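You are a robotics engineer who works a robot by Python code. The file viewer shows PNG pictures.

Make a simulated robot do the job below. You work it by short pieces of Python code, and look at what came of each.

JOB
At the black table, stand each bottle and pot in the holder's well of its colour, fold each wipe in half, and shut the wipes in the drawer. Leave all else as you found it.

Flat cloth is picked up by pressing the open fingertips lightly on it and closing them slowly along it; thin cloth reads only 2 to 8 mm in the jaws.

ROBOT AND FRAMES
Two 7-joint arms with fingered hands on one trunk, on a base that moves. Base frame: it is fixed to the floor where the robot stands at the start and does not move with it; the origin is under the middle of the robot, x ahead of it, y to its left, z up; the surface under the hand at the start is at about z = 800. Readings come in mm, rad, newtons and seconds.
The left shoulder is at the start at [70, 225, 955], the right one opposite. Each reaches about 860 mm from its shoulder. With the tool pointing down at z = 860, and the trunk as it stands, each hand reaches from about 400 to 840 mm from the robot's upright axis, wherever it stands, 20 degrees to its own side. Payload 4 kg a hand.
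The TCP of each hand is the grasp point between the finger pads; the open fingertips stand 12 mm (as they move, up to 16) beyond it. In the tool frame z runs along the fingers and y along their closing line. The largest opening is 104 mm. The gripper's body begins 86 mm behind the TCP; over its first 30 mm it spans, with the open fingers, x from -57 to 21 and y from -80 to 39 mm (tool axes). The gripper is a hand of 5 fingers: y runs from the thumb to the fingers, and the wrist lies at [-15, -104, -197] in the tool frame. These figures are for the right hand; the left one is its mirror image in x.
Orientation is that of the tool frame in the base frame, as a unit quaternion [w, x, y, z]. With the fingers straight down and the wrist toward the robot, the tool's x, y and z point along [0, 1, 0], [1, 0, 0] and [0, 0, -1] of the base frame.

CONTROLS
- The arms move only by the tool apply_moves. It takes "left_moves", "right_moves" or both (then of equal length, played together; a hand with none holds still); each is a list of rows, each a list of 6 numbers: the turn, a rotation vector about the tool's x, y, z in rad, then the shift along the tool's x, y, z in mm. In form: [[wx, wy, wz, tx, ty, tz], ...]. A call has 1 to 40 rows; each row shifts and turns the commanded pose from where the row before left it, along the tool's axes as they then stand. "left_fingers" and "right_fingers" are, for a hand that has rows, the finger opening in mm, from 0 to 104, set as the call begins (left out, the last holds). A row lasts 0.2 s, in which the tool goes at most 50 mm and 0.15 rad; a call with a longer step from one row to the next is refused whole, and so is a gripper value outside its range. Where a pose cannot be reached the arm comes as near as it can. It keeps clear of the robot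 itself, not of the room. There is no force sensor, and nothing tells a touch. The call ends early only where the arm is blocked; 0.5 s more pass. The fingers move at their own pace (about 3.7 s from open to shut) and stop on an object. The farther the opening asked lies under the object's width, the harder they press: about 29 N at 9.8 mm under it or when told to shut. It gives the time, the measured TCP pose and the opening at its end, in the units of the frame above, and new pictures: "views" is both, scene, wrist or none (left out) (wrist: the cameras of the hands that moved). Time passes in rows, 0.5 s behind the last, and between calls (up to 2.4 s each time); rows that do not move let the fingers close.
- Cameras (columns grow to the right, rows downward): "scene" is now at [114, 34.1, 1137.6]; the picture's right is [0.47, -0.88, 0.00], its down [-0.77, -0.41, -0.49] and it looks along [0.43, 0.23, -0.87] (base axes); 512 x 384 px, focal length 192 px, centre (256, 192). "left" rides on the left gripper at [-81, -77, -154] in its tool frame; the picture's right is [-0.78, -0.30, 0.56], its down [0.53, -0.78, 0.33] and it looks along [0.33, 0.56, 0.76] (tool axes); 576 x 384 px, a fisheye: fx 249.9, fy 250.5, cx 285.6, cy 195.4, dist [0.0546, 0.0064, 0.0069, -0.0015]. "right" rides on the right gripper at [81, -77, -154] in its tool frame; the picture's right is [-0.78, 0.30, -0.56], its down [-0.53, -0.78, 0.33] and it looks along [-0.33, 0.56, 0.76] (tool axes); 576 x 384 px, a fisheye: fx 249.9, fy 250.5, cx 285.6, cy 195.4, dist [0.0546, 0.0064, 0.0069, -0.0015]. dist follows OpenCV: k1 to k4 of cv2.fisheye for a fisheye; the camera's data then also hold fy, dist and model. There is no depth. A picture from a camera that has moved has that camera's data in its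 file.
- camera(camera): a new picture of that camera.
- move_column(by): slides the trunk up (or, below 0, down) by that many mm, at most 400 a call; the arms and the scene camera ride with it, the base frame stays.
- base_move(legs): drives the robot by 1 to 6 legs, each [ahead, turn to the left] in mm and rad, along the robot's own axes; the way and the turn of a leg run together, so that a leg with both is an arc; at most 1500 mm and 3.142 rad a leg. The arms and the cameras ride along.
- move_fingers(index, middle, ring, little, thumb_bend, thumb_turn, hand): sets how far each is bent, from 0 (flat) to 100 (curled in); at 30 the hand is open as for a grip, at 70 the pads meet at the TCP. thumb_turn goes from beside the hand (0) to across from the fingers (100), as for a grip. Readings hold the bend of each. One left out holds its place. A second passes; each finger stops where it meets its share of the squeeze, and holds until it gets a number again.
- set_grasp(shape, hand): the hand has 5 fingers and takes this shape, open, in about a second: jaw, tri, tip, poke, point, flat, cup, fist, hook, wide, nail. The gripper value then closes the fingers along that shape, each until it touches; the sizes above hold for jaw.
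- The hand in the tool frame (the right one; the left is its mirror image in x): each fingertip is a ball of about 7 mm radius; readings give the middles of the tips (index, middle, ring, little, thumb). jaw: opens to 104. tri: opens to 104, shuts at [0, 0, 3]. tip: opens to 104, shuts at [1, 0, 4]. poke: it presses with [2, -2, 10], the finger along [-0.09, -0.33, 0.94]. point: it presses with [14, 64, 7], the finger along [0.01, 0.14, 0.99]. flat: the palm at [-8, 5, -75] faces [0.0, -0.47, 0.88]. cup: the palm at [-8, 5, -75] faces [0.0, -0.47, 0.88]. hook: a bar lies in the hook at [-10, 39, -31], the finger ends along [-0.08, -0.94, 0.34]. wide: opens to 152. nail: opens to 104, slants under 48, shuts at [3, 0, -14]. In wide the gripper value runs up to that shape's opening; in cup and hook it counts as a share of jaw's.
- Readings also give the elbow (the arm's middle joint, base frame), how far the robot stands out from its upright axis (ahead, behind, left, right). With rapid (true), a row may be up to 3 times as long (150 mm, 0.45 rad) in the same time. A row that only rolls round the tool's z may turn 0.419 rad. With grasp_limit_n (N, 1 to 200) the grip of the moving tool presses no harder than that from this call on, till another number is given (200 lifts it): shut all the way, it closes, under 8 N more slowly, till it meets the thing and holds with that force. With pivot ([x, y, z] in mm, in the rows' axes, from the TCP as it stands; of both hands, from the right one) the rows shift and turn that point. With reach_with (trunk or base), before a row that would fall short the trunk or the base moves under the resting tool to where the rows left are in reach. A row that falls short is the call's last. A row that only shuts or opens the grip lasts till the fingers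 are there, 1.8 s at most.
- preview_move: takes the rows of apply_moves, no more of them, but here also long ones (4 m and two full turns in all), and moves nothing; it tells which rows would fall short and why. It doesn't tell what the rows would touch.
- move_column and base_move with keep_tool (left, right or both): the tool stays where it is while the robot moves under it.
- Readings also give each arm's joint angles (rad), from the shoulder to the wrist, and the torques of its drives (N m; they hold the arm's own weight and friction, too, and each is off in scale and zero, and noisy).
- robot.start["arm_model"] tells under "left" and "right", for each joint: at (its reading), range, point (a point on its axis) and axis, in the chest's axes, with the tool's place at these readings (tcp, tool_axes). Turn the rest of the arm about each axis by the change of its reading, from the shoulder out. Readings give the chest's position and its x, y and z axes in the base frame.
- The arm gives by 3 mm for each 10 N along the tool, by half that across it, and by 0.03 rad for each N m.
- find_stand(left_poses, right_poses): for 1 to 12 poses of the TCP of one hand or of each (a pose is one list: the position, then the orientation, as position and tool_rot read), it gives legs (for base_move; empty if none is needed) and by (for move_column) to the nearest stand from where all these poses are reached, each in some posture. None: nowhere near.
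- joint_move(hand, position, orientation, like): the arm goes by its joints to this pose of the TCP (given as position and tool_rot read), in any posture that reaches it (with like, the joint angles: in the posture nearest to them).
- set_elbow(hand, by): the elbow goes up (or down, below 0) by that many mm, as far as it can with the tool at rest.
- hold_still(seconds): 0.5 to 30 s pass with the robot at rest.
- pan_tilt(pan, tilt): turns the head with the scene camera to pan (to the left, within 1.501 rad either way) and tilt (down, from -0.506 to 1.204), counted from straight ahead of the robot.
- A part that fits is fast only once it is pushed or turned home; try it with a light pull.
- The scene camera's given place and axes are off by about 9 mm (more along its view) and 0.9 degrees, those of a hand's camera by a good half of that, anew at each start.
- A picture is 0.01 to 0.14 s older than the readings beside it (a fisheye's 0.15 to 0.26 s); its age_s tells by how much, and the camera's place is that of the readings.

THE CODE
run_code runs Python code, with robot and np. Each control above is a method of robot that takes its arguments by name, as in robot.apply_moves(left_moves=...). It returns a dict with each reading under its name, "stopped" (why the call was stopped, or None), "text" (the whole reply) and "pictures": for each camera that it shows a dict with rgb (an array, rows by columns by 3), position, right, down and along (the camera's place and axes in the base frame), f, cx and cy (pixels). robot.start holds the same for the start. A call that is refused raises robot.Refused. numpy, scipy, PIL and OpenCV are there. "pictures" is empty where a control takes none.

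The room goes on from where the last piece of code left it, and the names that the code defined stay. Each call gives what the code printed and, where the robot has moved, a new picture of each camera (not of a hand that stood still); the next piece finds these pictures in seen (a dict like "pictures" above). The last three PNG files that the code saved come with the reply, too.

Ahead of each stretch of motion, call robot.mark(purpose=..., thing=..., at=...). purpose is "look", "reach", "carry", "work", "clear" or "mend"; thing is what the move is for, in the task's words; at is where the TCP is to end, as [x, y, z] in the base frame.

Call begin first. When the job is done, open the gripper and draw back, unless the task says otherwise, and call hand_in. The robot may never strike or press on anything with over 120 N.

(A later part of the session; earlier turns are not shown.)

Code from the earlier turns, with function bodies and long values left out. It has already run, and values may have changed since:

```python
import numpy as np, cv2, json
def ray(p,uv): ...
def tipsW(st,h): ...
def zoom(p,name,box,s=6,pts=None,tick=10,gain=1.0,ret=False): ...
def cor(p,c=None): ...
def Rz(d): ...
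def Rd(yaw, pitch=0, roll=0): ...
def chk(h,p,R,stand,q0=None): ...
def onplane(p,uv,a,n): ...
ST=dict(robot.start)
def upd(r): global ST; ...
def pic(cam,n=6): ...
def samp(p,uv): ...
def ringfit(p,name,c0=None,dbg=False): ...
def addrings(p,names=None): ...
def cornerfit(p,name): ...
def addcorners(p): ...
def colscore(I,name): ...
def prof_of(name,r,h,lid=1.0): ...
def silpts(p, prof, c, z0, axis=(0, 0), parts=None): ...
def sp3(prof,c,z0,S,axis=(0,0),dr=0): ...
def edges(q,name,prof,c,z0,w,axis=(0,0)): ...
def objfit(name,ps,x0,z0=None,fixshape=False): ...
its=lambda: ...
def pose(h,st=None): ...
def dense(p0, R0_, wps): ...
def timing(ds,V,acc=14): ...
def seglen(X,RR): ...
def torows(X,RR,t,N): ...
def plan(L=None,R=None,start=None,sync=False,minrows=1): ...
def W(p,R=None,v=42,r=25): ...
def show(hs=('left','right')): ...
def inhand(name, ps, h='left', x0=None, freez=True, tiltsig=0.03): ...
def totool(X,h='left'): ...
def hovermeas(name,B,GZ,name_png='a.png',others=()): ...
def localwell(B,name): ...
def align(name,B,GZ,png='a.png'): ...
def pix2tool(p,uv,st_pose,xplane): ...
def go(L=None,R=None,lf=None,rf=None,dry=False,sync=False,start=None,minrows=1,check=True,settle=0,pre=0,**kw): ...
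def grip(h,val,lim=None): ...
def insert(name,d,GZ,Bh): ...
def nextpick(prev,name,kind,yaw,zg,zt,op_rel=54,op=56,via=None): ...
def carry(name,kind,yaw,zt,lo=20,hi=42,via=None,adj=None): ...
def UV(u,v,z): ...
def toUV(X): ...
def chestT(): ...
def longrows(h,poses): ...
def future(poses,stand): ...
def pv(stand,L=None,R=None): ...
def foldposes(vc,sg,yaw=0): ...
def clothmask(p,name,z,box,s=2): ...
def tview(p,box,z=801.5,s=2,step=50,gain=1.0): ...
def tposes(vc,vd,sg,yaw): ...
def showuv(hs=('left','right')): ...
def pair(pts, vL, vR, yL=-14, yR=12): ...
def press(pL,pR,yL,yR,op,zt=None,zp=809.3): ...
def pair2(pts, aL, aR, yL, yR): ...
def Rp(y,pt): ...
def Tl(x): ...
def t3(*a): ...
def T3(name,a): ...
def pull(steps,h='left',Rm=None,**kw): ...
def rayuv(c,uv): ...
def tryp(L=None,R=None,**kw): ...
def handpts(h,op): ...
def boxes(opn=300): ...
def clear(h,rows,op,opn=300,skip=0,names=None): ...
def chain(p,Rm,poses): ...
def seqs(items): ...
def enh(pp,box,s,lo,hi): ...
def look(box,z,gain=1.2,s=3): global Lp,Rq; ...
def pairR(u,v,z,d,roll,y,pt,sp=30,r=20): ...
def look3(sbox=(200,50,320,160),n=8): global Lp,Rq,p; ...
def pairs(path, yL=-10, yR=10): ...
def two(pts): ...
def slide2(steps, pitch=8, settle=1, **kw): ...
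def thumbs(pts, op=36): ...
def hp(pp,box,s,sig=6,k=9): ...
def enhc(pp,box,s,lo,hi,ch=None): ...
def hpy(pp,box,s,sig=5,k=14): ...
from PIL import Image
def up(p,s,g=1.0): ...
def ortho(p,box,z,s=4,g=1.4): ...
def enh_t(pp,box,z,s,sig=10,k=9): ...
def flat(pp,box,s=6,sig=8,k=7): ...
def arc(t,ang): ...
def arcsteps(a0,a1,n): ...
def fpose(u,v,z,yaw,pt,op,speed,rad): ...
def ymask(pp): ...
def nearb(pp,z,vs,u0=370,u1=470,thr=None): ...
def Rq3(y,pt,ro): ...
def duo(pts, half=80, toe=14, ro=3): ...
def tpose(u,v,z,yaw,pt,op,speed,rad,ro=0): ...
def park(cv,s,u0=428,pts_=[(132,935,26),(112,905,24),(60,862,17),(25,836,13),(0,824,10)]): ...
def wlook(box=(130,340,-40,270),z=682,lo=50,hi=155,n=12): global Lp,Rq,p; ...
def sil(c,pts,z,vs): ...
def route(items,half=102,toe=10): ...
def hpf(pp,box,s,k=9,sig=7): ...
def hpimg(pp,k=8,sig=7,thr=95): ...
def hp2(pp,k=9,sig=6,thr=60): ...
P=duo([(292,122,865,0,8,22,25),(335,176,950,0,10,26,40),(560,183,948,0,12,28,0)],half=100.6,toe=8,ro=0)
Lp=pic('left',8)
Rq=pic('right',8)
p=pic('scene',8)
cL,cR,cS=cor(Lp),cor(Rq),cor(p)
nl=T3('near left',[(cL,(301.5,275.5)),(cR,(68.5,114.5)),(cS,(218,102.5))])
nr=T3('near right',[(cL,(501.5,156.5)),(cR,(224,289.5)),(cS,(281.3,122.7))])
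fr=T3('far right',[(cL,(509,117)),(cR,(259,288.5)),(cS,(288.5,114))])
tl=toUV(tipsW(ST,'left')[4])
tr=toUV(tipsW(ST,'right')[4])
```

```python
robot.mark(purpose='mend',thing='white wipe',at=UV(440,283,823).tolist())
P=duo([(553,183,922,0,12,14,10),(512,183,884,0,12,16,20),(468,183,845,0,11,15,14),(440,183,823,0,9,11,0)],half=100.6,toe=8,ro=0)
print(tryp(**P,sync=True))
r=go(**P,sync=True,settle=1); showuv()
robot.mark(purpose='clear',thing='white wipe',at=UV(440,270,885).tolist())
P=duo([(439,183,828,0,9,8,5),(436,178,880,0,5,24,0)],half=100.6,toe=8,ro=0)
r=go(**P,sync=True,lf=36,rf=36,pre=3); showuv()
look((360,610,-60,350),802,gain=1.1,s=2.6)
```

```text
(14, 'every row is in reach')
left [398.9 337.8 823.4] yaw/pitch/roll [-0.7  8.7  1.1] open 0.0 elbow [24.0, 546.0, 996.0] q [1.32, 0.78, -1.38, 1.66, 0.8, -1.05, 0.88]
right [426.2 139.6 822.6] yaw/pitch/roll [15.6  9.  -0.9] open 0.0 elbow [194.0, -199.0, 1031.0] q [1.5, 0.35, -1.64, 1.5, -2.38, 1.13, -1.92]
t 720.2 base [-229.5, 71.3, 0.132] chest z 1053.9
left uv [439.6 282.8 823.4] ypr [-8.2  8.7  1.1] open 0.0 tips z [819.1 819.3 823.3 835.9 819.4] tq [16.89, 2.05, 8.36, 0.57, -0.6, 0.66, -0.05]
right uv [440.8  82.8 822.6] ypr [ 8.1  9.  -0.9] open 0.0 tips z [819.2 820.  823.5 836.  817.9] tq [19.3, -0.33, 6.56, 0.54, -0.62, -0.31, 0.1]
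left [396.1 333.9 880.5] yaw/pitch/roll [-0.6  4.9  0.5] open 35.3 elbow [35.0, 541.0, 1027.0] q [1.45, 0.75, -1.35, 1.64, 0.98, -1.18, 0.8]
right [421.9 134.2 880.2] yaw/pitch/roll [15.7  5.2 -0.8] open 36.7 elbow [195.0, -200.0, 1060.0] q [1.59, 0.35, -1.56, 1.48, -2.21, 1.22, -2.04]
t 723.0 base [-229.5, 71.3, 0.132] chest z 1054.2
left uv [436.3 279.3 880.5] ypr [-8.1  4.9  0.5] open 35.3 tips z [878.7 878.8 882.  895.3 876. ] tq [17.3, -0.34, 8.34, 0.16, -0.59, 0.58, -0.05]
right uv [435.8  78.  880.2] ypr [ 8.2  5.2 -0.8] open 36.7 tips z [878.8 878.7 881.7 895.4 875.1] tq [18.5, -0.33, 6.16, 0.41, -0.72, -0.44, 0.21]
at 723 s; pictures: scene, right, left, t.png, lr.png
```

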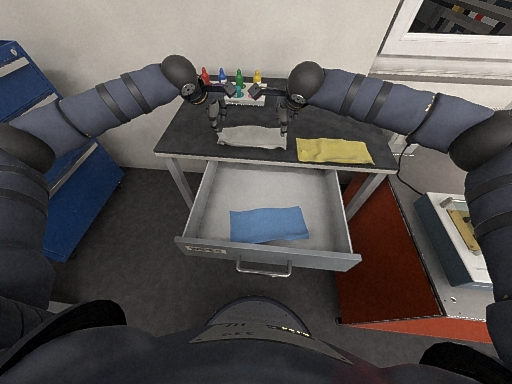

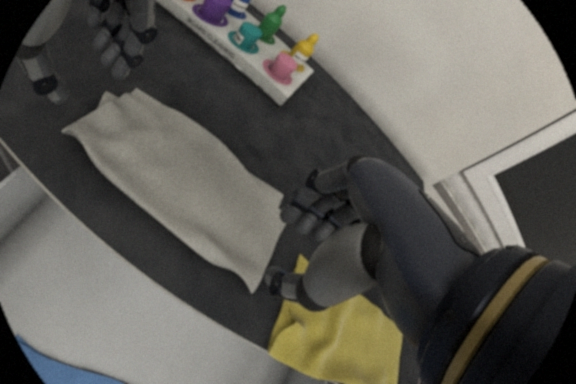

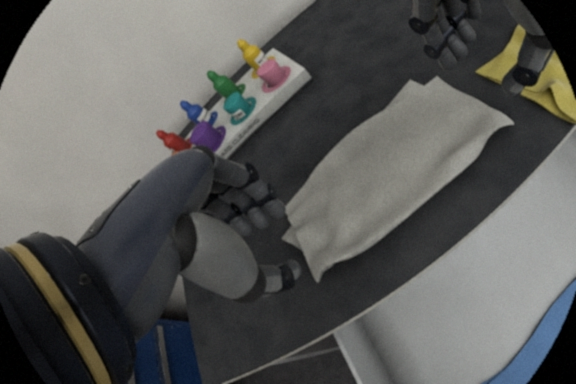

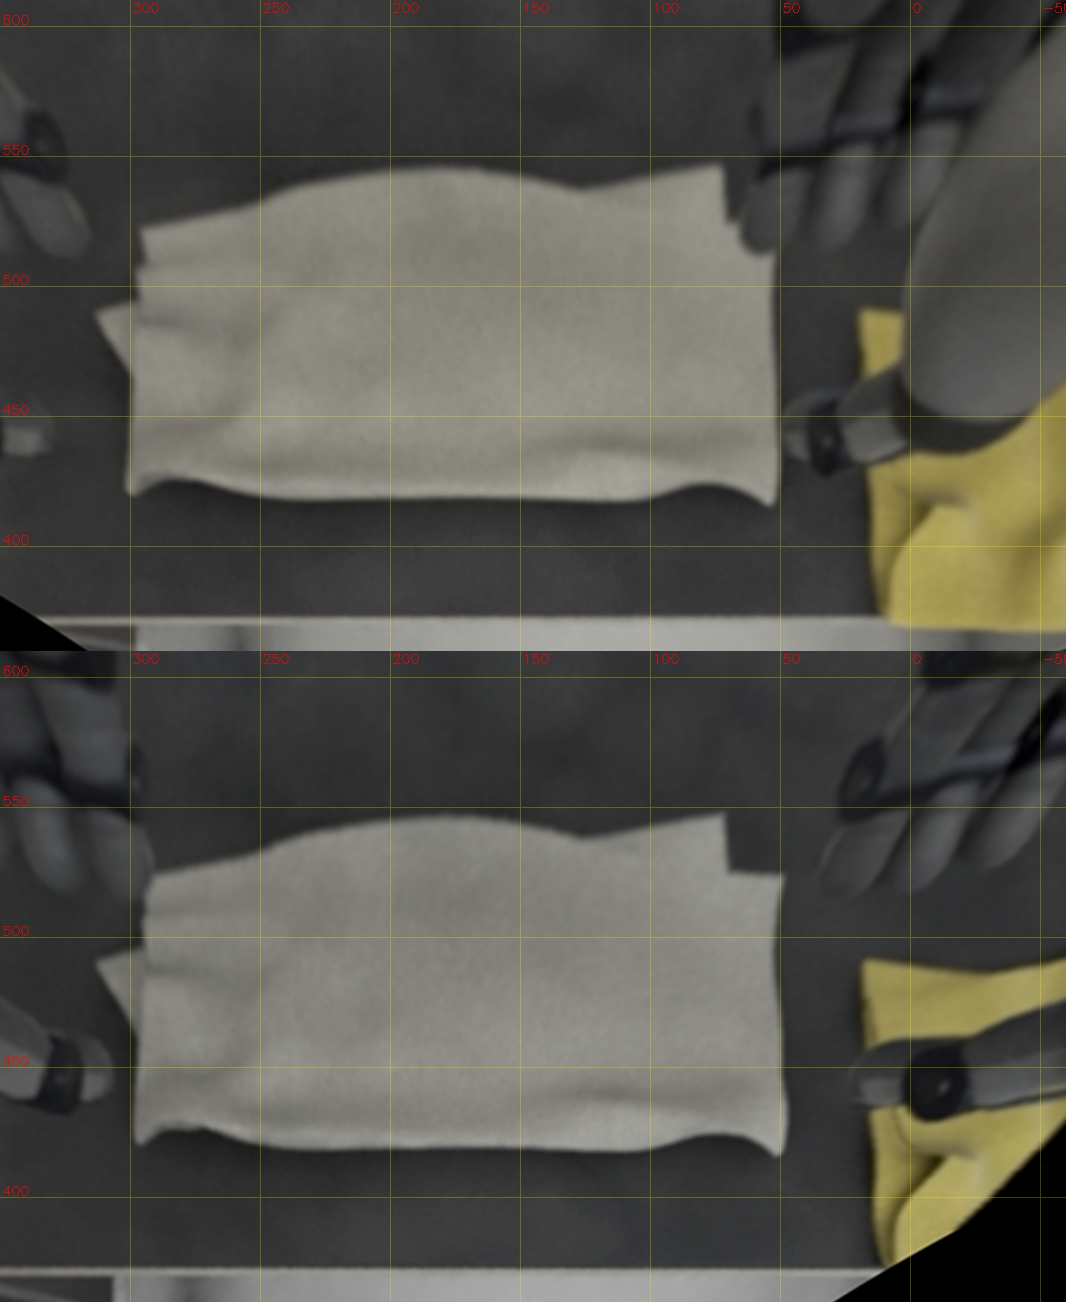

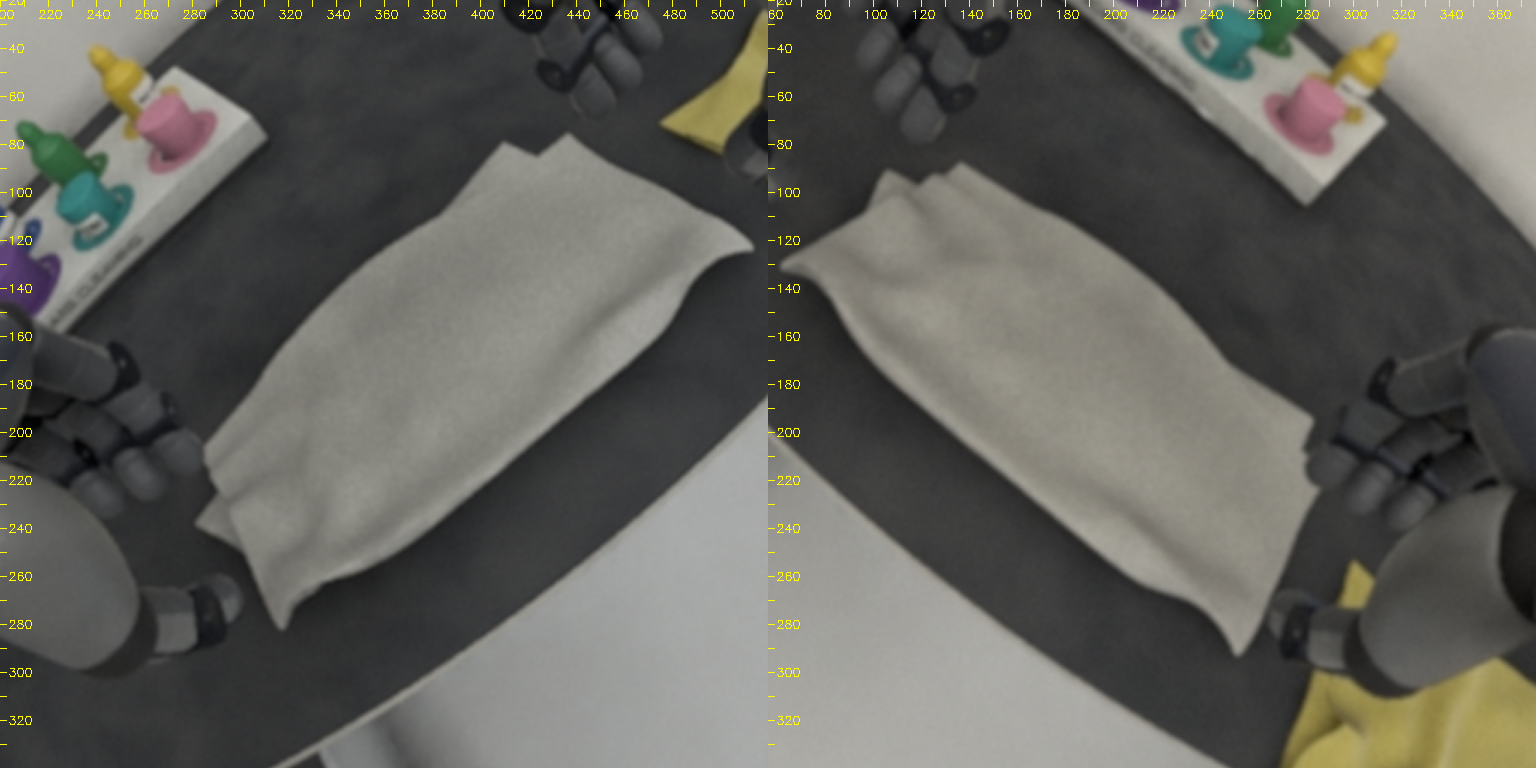

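```python
p=pic('scene',20)
zoom(p,'s.png',(285,125,385,175),s=15,gain=1.1)
a=tview(Rq,(340,540,-260,60),z=803,s=3.4,gain=1.1); b=tview(p,(340,540,-260,60),z=803,s=3.4,gain=1.0)
Image.fromarray(np.vstack([a,b]).astype(np.uint8)).save('t3.png')
```

```text
at 723 s; pictures: s.png, t3.png
```

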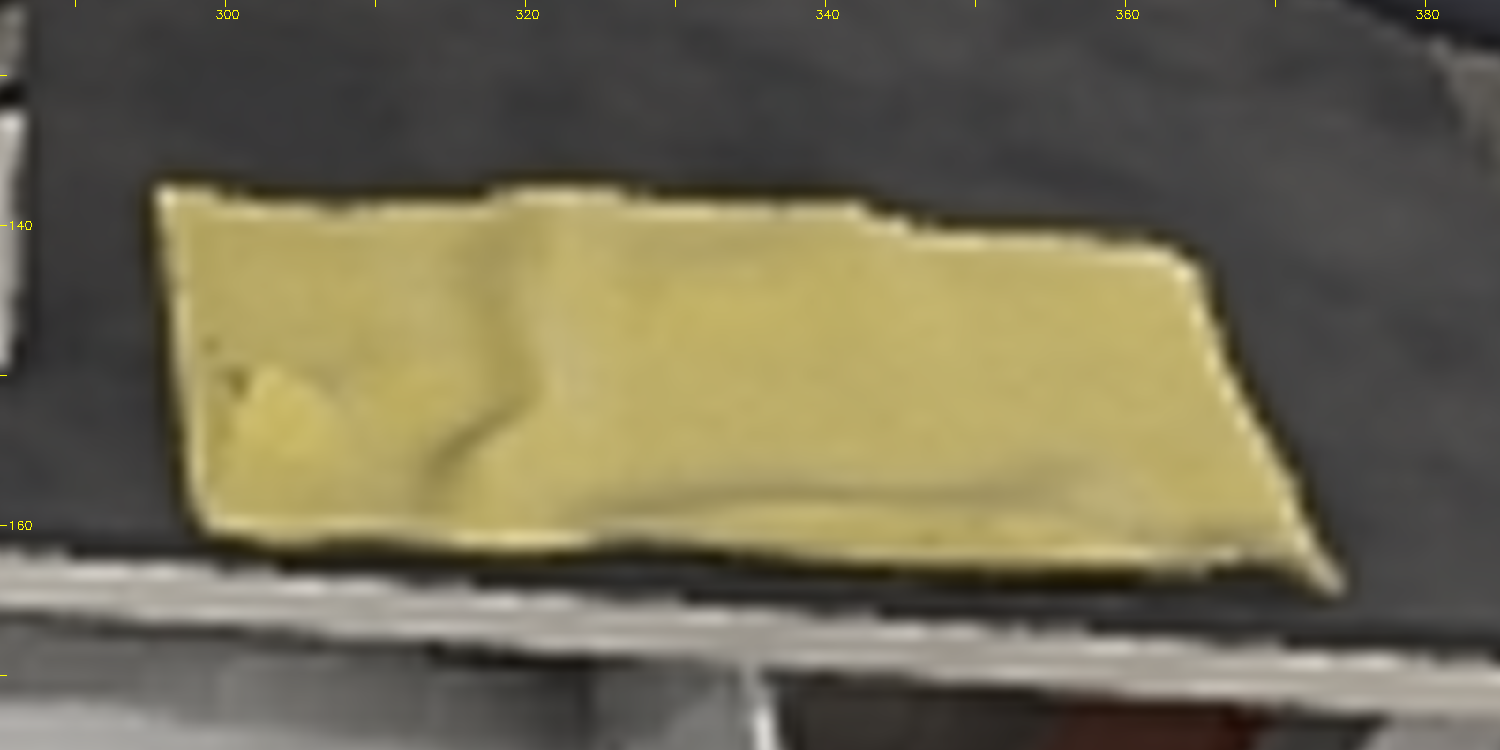

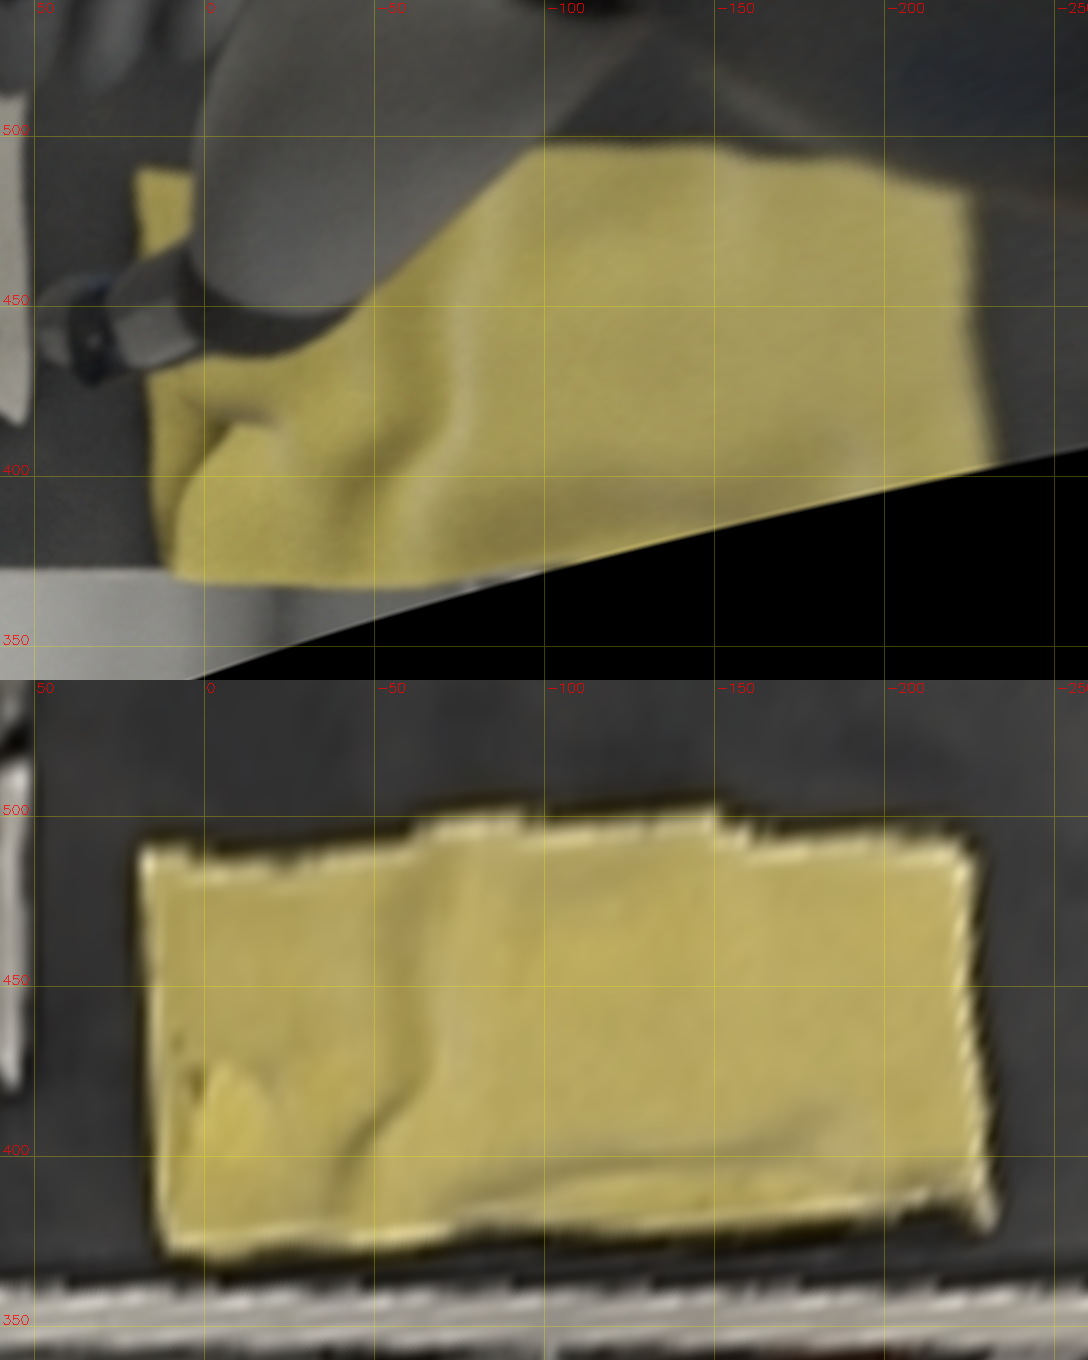

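```python
robot.mark(purpose='reach',thing='yellow wipe',at=UV(378,-12,856).tolist())
P=duo([(415,40,885,0,4,40,60),(378,-106,858,0,2,36,0)],half=95,toe=9,ro=0)
print(tryp(**P,sync=True))
r=go(**P,sync=True,lf=32,rf=32,settle=1); showuv()
look((340,540,-260,60),803,gain=1.1,s=3.4)
```

```text
(11, 'every row is in reach')
left [376.5  38.1 857. ] yaw/pitch/roll [-1.5  1.9  0.6] open 32.6 elbow [138.0, 336.0, 1023.0] q [1.47, 0.04, -1.45, 1.4, 0.82, -1.42, 1.2]
right [ 400.7 -150.2  858.9] yaw/pitch/roll [16.4  1.9 -0.4] open 30.8 elbow [72.0, -408.0, 1050.0] q [1.54, 1.1, -1.54, 1.79, -1.98, 1.01, -2.5]
t 725.6 base [-229.5, 71.3, 0.132] chest z 1053.4
left uv [378.3 -11.4 857. ] ypr [-9.   1.9  0.6] open 32.6 tips z [854.6 854.2 857.3 869.4 853. ] tq [18.63, -0.59, 7.41, 0.65, -0.8, 0.44, -0.01]
right uv [ 377.7 -201.2  858.9] ypr [ 8.9  1.9 -0.4] open 30.8 tips z [856.  855.4 858.7 872.7 855. ] tq [13.36, -0.06, 6.83, -0.02, -0.36, -0.58, 0.14]
at 726 s; pictures: scene, right, left, t.png, lr.png
```

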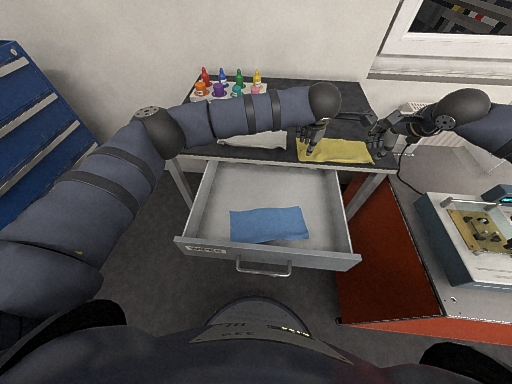

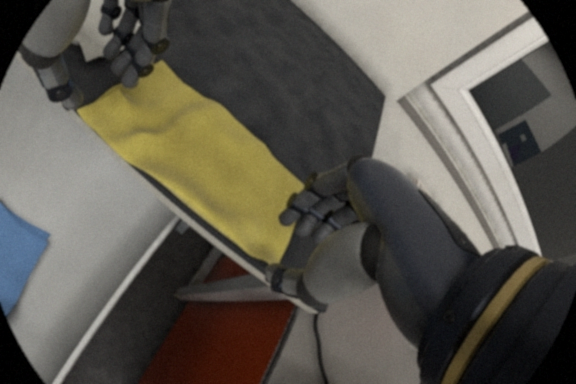

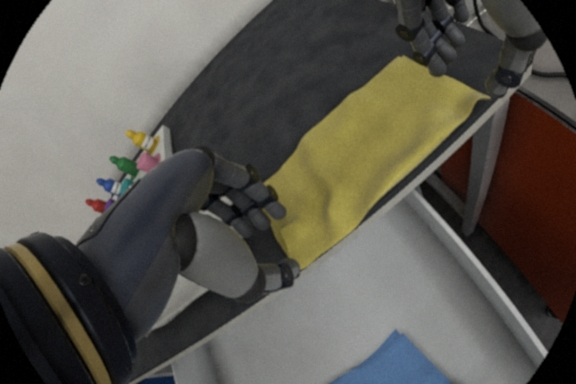

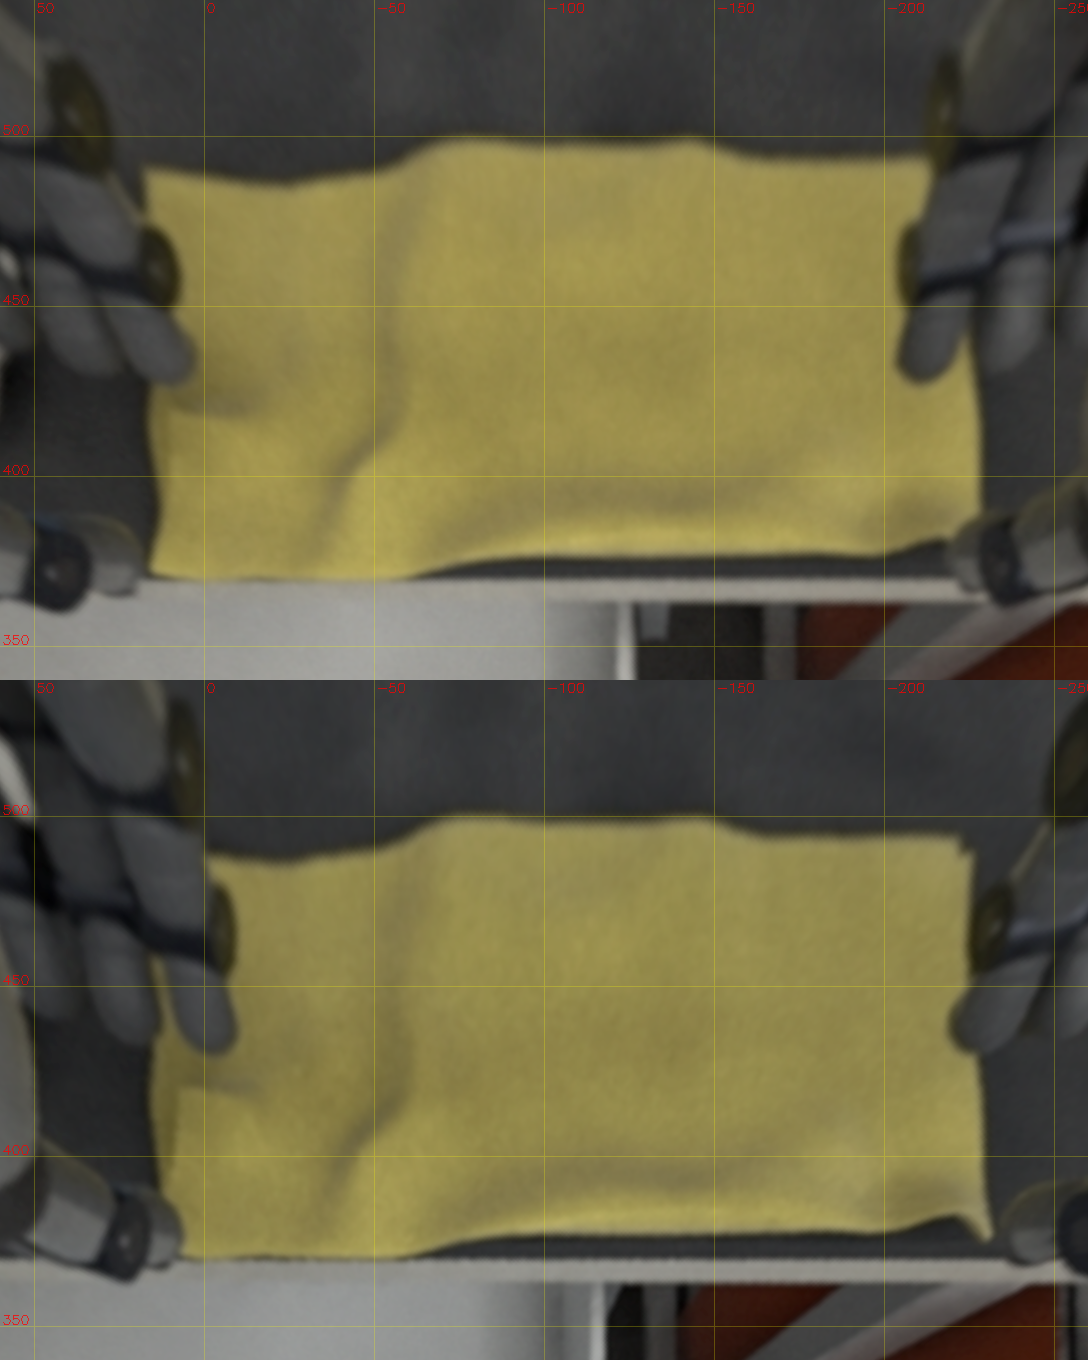

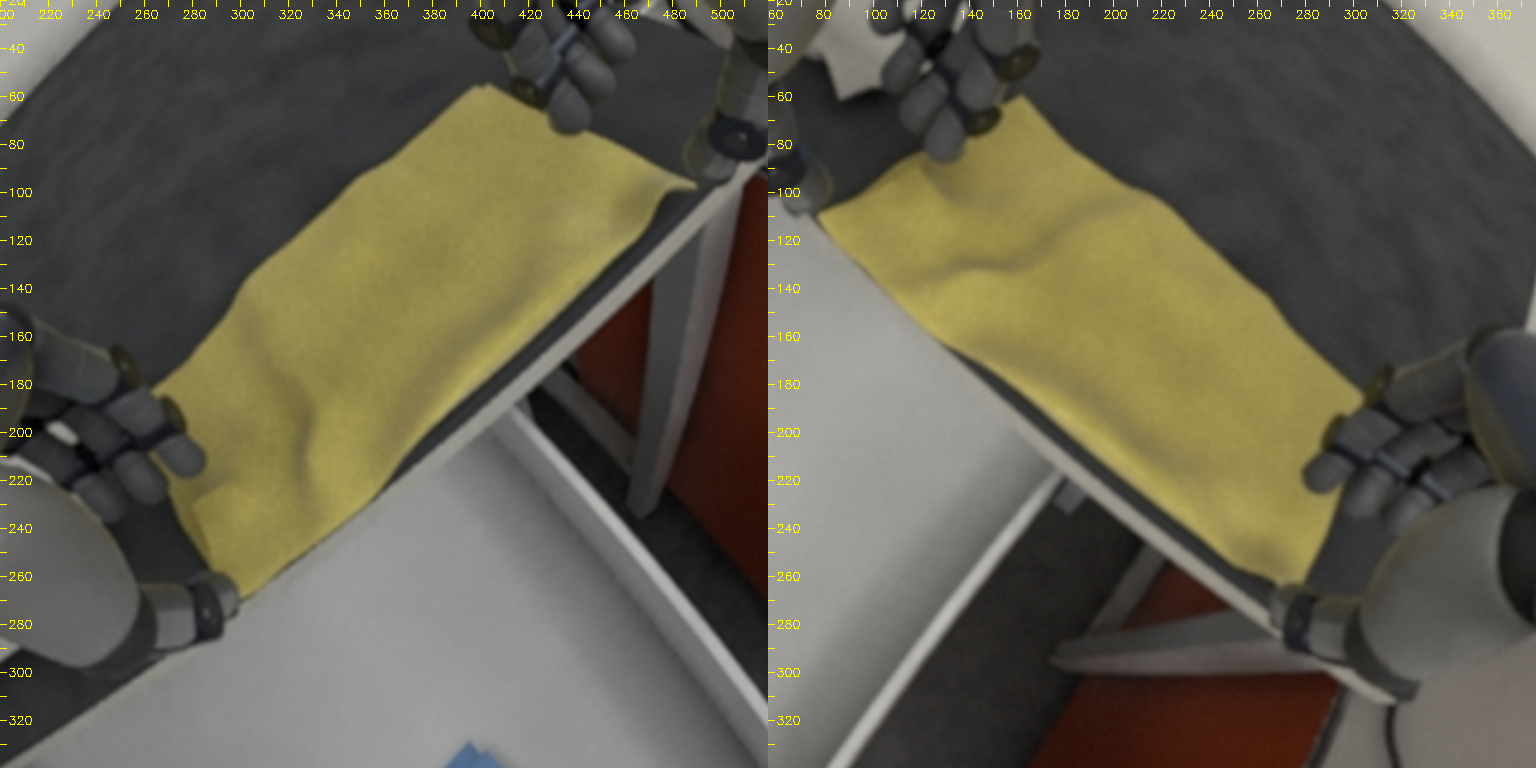

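```python
robot.mark(purpose='reach',thing='yellow wipe',at=UV(378.5,-10,811).tolist())
L=[W(UV(378.5,-10,826),Rp(-9,3.2),v=16,r=0),W(UV(378.5,-10,811.0),Rp(-9,3.2),v=6,r=0)]
R=[W(UV(379.5,-203,826),Rp(9,3.2),v=16,r=0),W(UV(379.5,-203,811.0),Rp(9,3.2),v=6,r=0)]
r=go(L,R,sync=True,settle=1); showuv()
for h in ('left','right'): print(h,np.array([toUV(x) for x in tipsW(ST,h)]).round(1).tolist())
Lp=pic('left',8); Rq=pic('right',8)
a=np.hstack([zoom(Lp,'x',(410,20,550,120),s=5.7,gain=1.2,ret=True),zoom(Rq,'x',(25,25,165,125),s=5.7,gain=1.2,ret=True)])
b=np.hstack([zoom(Rq,'x',(215,195,355,315),s=5.7,gain=1.2,ret=True),zoom(Lp,'x',(220,195,360,315),s=5.7,gain=1.2,ret=True)])
Image.fromarray(np.vstack([a,b])).save('lr2.png')
```

```text
left [377.   39.2 812.5] yaw/pitch/roll [-1.6  3.7  0.5] open 32.8 elbow [134.0, 339.0, 997.0] q [1.39, 0.06, -1.5, 1.41, 0.72, -1.36, 1.25]
right [ 402.  -151.8  812.3] yaw/pitch/roll [16.4  2.9 -0.6] open 31.0 elbow [70.0, -408.0, 1033.0] q [1.45, 1.1, -1.57, 1.78, -2.08, 0.91, -2.44]
t 727.3 base [-229.5, 71.3, 0.132] chest z 1053.5
left uv [378.9 -10.3 812.5] ypr [-9.1  3.7  0.5] open 32.8 tips z [810.8 810.4 813.6 825.6 807.8] tq [16.85, -1.05, 6.54, 1.26, -0.58, 0.26, 0.04]
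right uv [ 378.7 -203.   812.3] ypr [ 8.9  2.9 -0.6] open 31.0 tips z [809.8 810.9 812.6 826.6 808.1] tq [12.35, 1.46, 6.31, 1.3, -0.22, -0.43, 0.15]
left [[400.6, -20.0, 810.8], [402.7, -2.6, 810.4], [406.5, 12.6, 813.6], [410.0, 26.4, 825.6], [355.5, -6.4, 807.8]]
right [[400.9, -194.2, 809.8], [403.4, -210.1, 810.9], [406.6, -225.9, 812.6], [410.5, -241.1, 826.6], [356.4, -206.0, 808.1]]
at 727 s; pictures: scene, right, left, lr2.png
```

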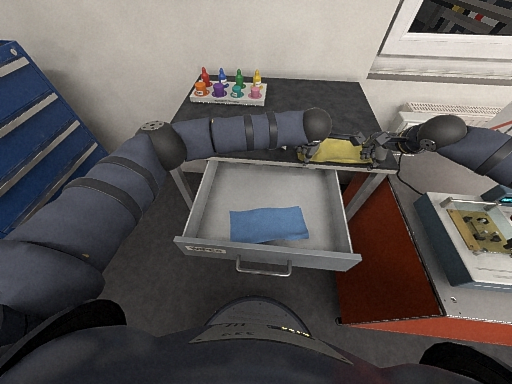

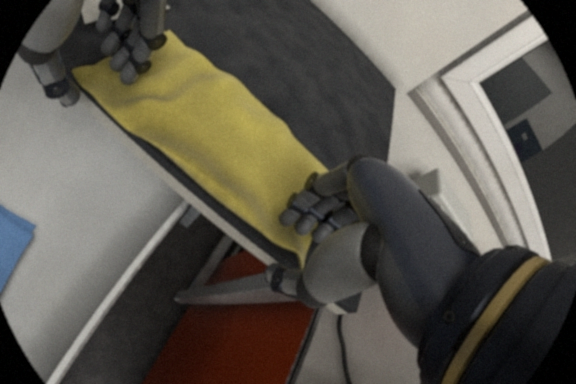

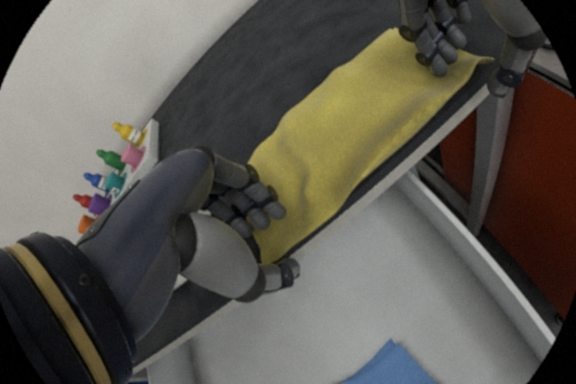

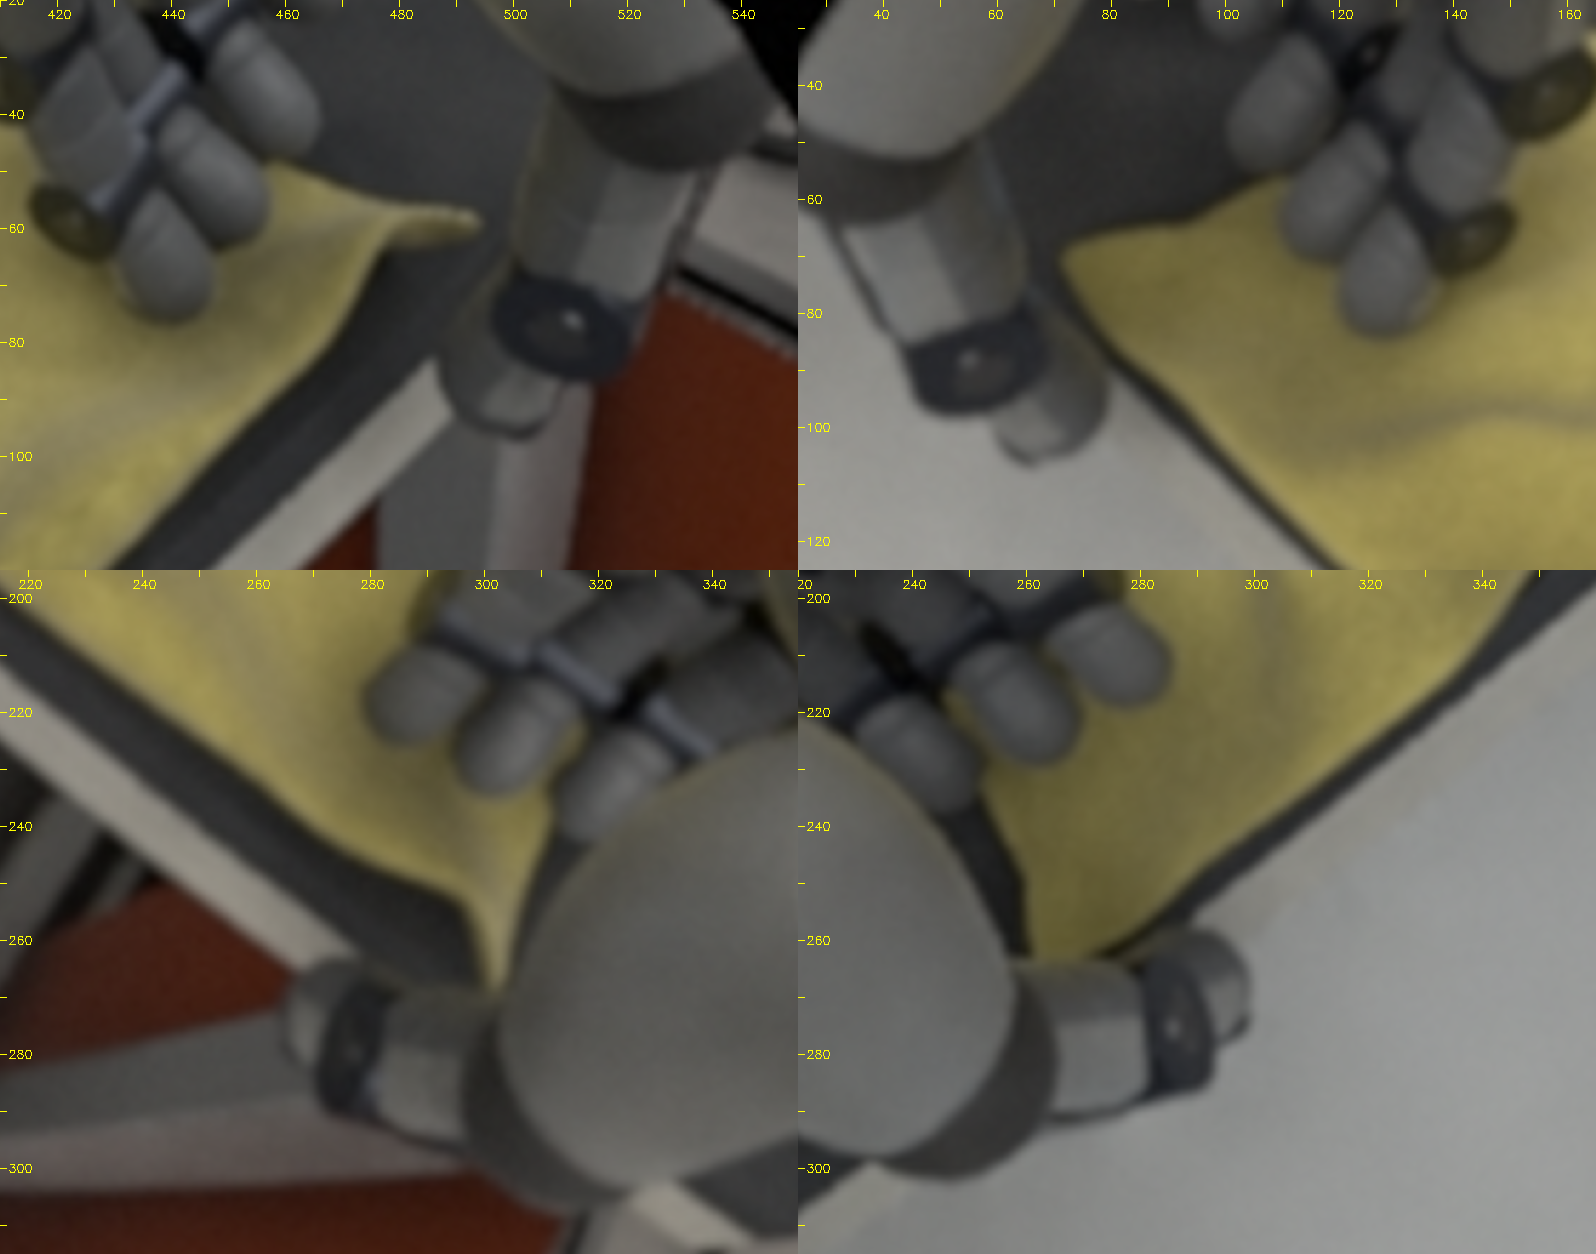

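```python
robot.mark(purpose='work',thing='yellow wipe',at=UV(386,-11,812).tolist())
rl=[[0,0,0,0,1.2,0]]*6+[[0.]*6]*4; rr=[[0,0,0,0,2.5,0]]*6+[[0.]*6]*4
r=upd(robot.apply_moves(left_moves=rl,right_moves=rr,left_fingers=0,right_fingers=0,grasp_limit_n=25)); print(r['stopped']); showuv()
print(ST['left_fingertips'],ST['right_fingertips'])
look((340,540,-260,60),803,gain=1.1,s=3.4)
```

```text
None
left uv [385.9 -11.2 813.3] ypr [-9.1  3.8  0.5] open 0.0 tips z [809.4 809.3 813.  825.4 809.6] tq [15.76, -1.05, 6.01, 0.91, -0.25, -0.02, -0.02]
right uv [ 393.4 -199.2  814.2] ypr [ 9.   3.  -0.5] open 0.0 tips z [810.1 810.4 813.5 827.5 809. ] tq [11.8, 1.75, 4.95, -0.02, -0.43, 0.05, 0.05]
[[-7.3, 2.5, 4.0], [12.5, 3.1, 4.3], [26.4, -0.2, 0.5], [41.5, 1.4, -11.7], [0.4, -10.2, 3.0]] [[6.0, 3.2, 4.2], [-12.0, 5.3, 4.2], [-26.9, -1.5, 0.9], [-42.6, 1.9, -12.8], [0.5, -9.6, 4.7]]
at 730 s; pictures: scene, right, left, t.png, lr.png
```

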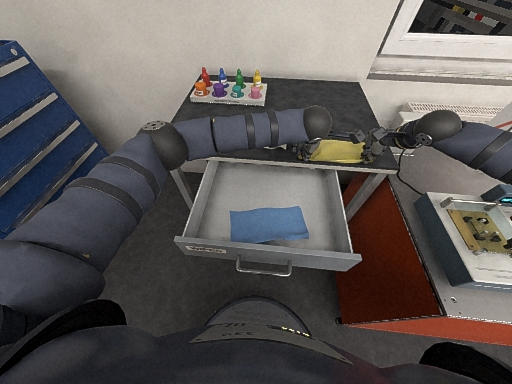

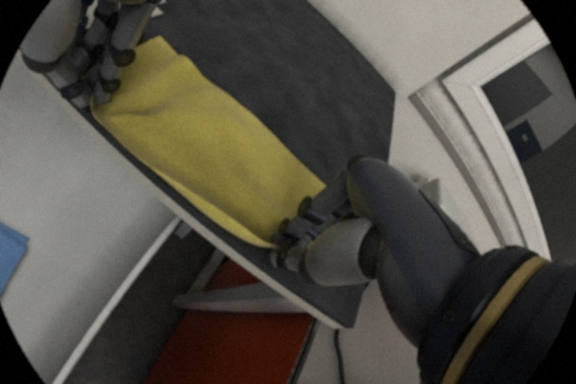

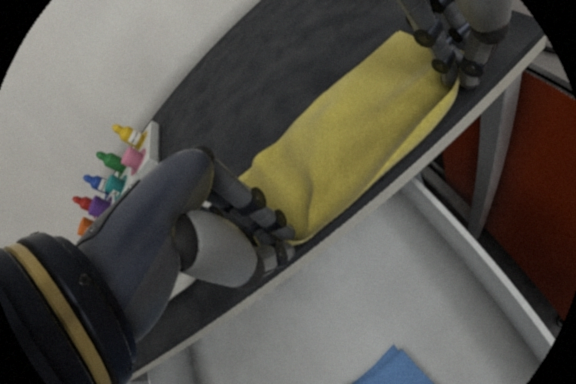

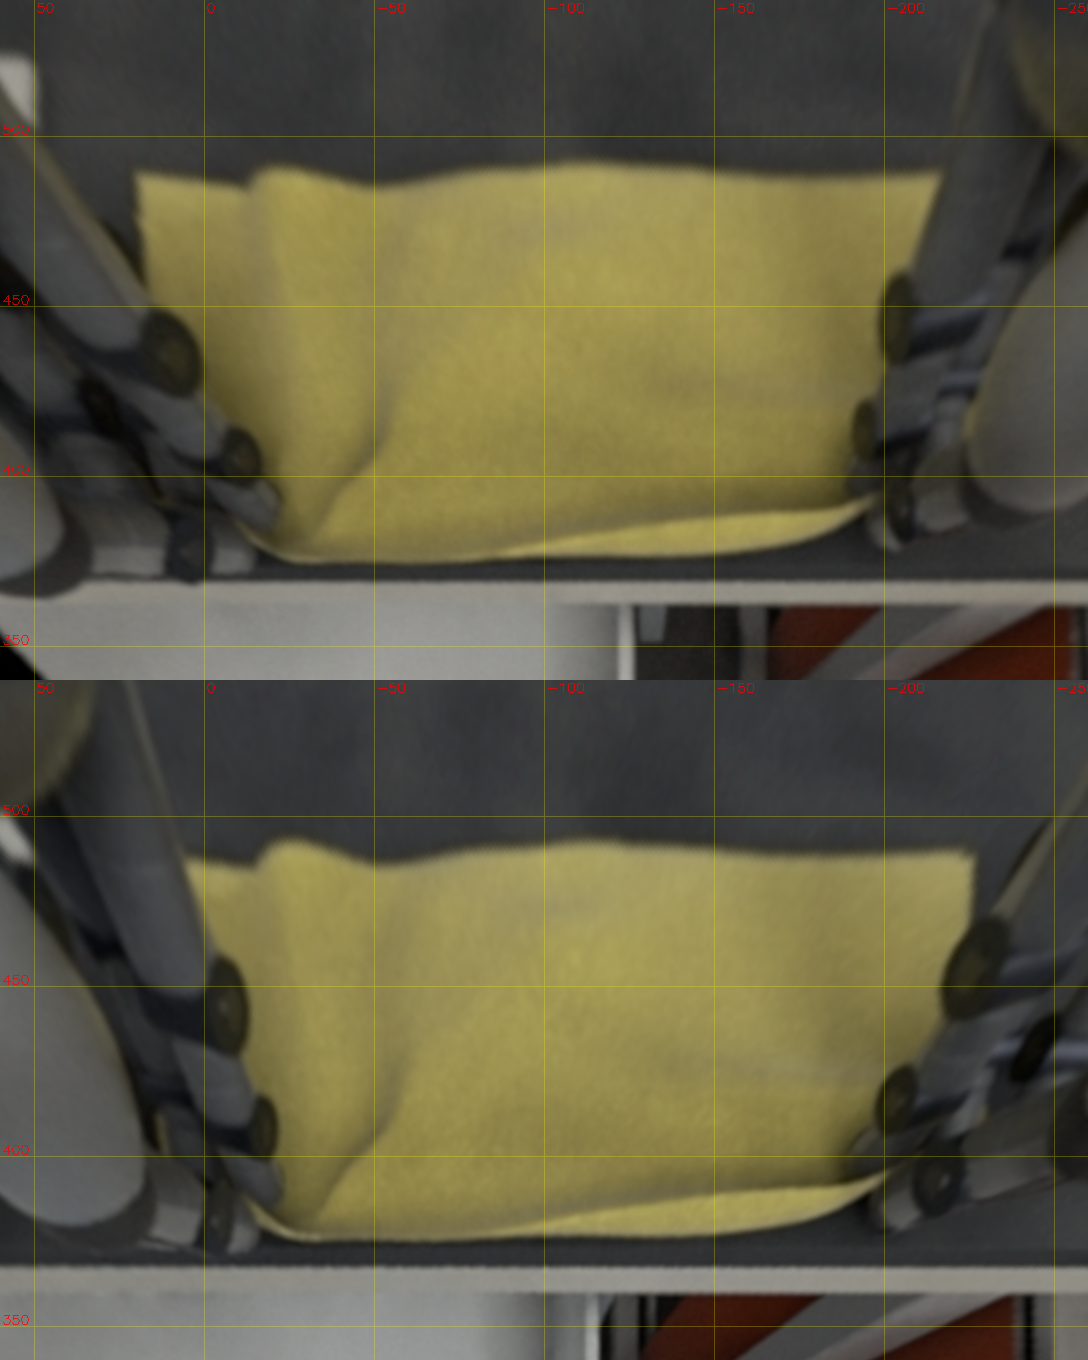

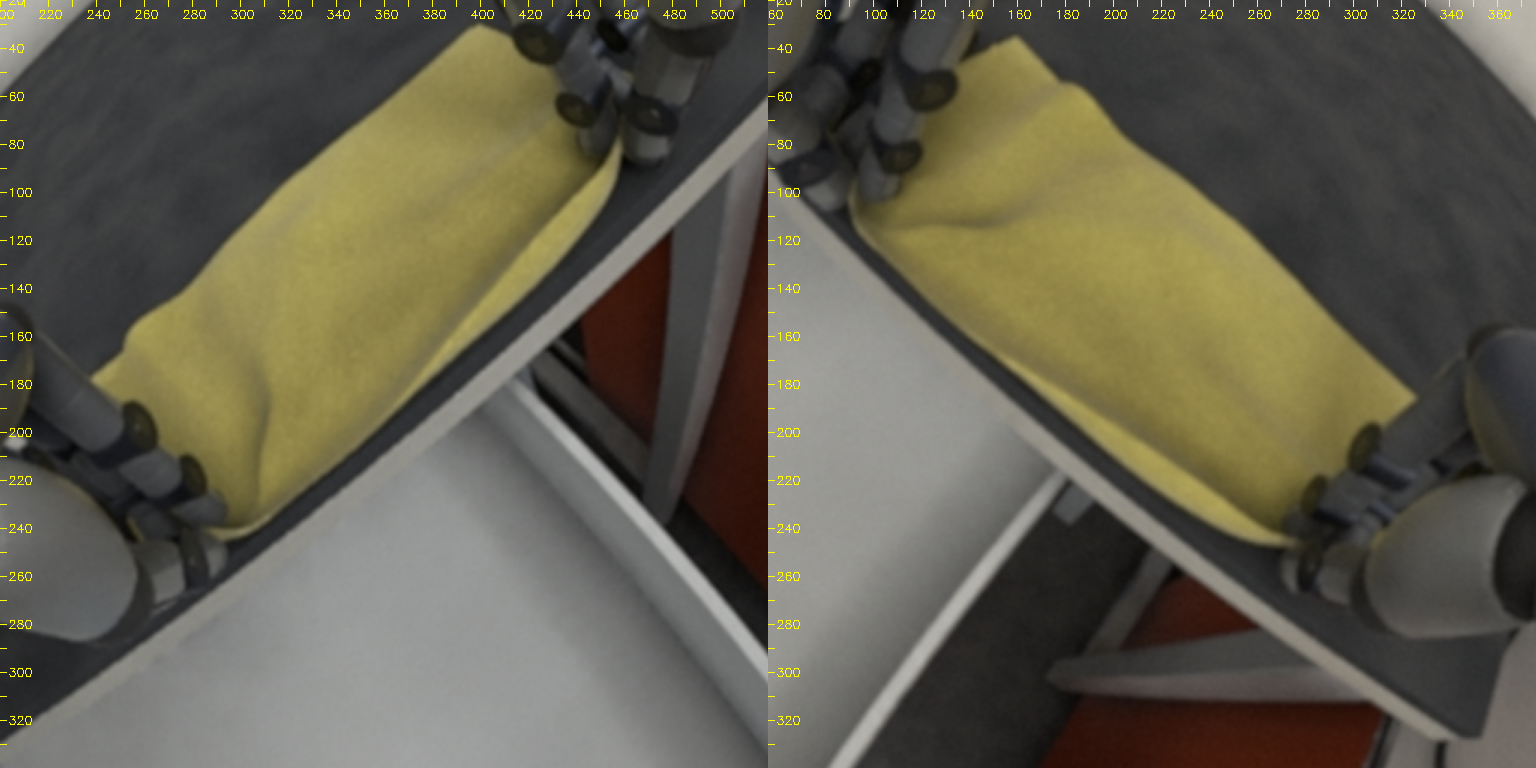

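```python
robot.mark(purpose='carry',thing='yellow wipe',at=UV(322,196,880).tolist())
g=2.5
def pr(pts,hl,toe=9):
    return dict(L=[W(UV(u+duL,v+h,z),Rp(-toe,pt),v=s,r=rr) for (u,v,z,pt,s,rr,duL),h in zip(pts,hl)],R=[W(UV(u-duL,v-h,z),Rp(toe,pt),v=s,r=rr) for (u,v,z,pt,s,rr,duL),h in zip(pts,hl)])
pts=[(388,-105,846+g,4,12,14,-3),(360,-104,902+g,6,20,25,-1),(318,-80,912+g,7,22,30,0),(320,100,885+g,8,26,0,0)]
P=pr(pts,[94.5,95.5,95.8,95.8])
print(tryp(**P,sync=True))
r=go(**P,sync=True,settle=2); showuv()
print(ST['left_fingertips'],ST['right_fingertips'])
Lp=pic('left',4); Rq=pic('right',4); p=pic('scene',6)
Image.fromarray(np.hstack([zoom(Lp,'x',(220,20,560,384),s=2.3,gain=1.1,ret=True),zoom(Rq,'x',(16,20,356,384),s=2.3,gain=1.1,ret=True)])).save('lr2.png')
zoom(p,'s.png',(205,110,345,210),s=10,gain=1.1)
```

```text
(17, 'every row is in reach')
left [291.7 236.1 885.7] yaw/pitch/roll [-1.6  7.4  1. ] open 0.0 elbow [42.0, 534.0, 1024.0] q [1.44, 0.72, -1.37, 2.09, 0.82, -1.44, 1.19]
right [317.3  45.3 885.1] yaw/pitch/roll [16.4  7.7 -0.9] open 0.0 elbow [156.0, -311.0, 1053.0] q [1.56, 0.71, -1.52, 2.09, -2.3, 1.37, -1.86]
t 733.8 base [-229.5, 71.3, 0.13] chest z 1053.9
left uv [320.  196.  885.7] ypr [-9.1  7.4  1. ] open 0.0 tips z [881.9 882.1 885.6 898.2 881.8] tq [15.17, 0.05, 7.52, 0.12, -0.88, 0.16, 0.03]
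right uv [320.5   3.5 885.1] ypr [ 8.9  7.7 -0.9] open 0.0 tips z [881.3 881.8 884.4 898.7 880.2] tq [14.74, 0.83, 6.16, 0.57, -0.9, -0.25, 0.13]
[[-7.3, 2.5, 4.0], [8.9, 3.3, 4.2], [26.4, -0.2, 0.5], [41.5, 1.4, -11.7], [-1.1, -10.0, 2.6]] [[6.0, 3.2, 4.2], [-12.0, 5.3, 4.2], [-26.9, -1.5, 0.9], [-42.6, 1.9, -12.8], [0.0, -8.5, 3.8]]
at 734 s; pictures: scene, right, left, lr2.png, s.png
```

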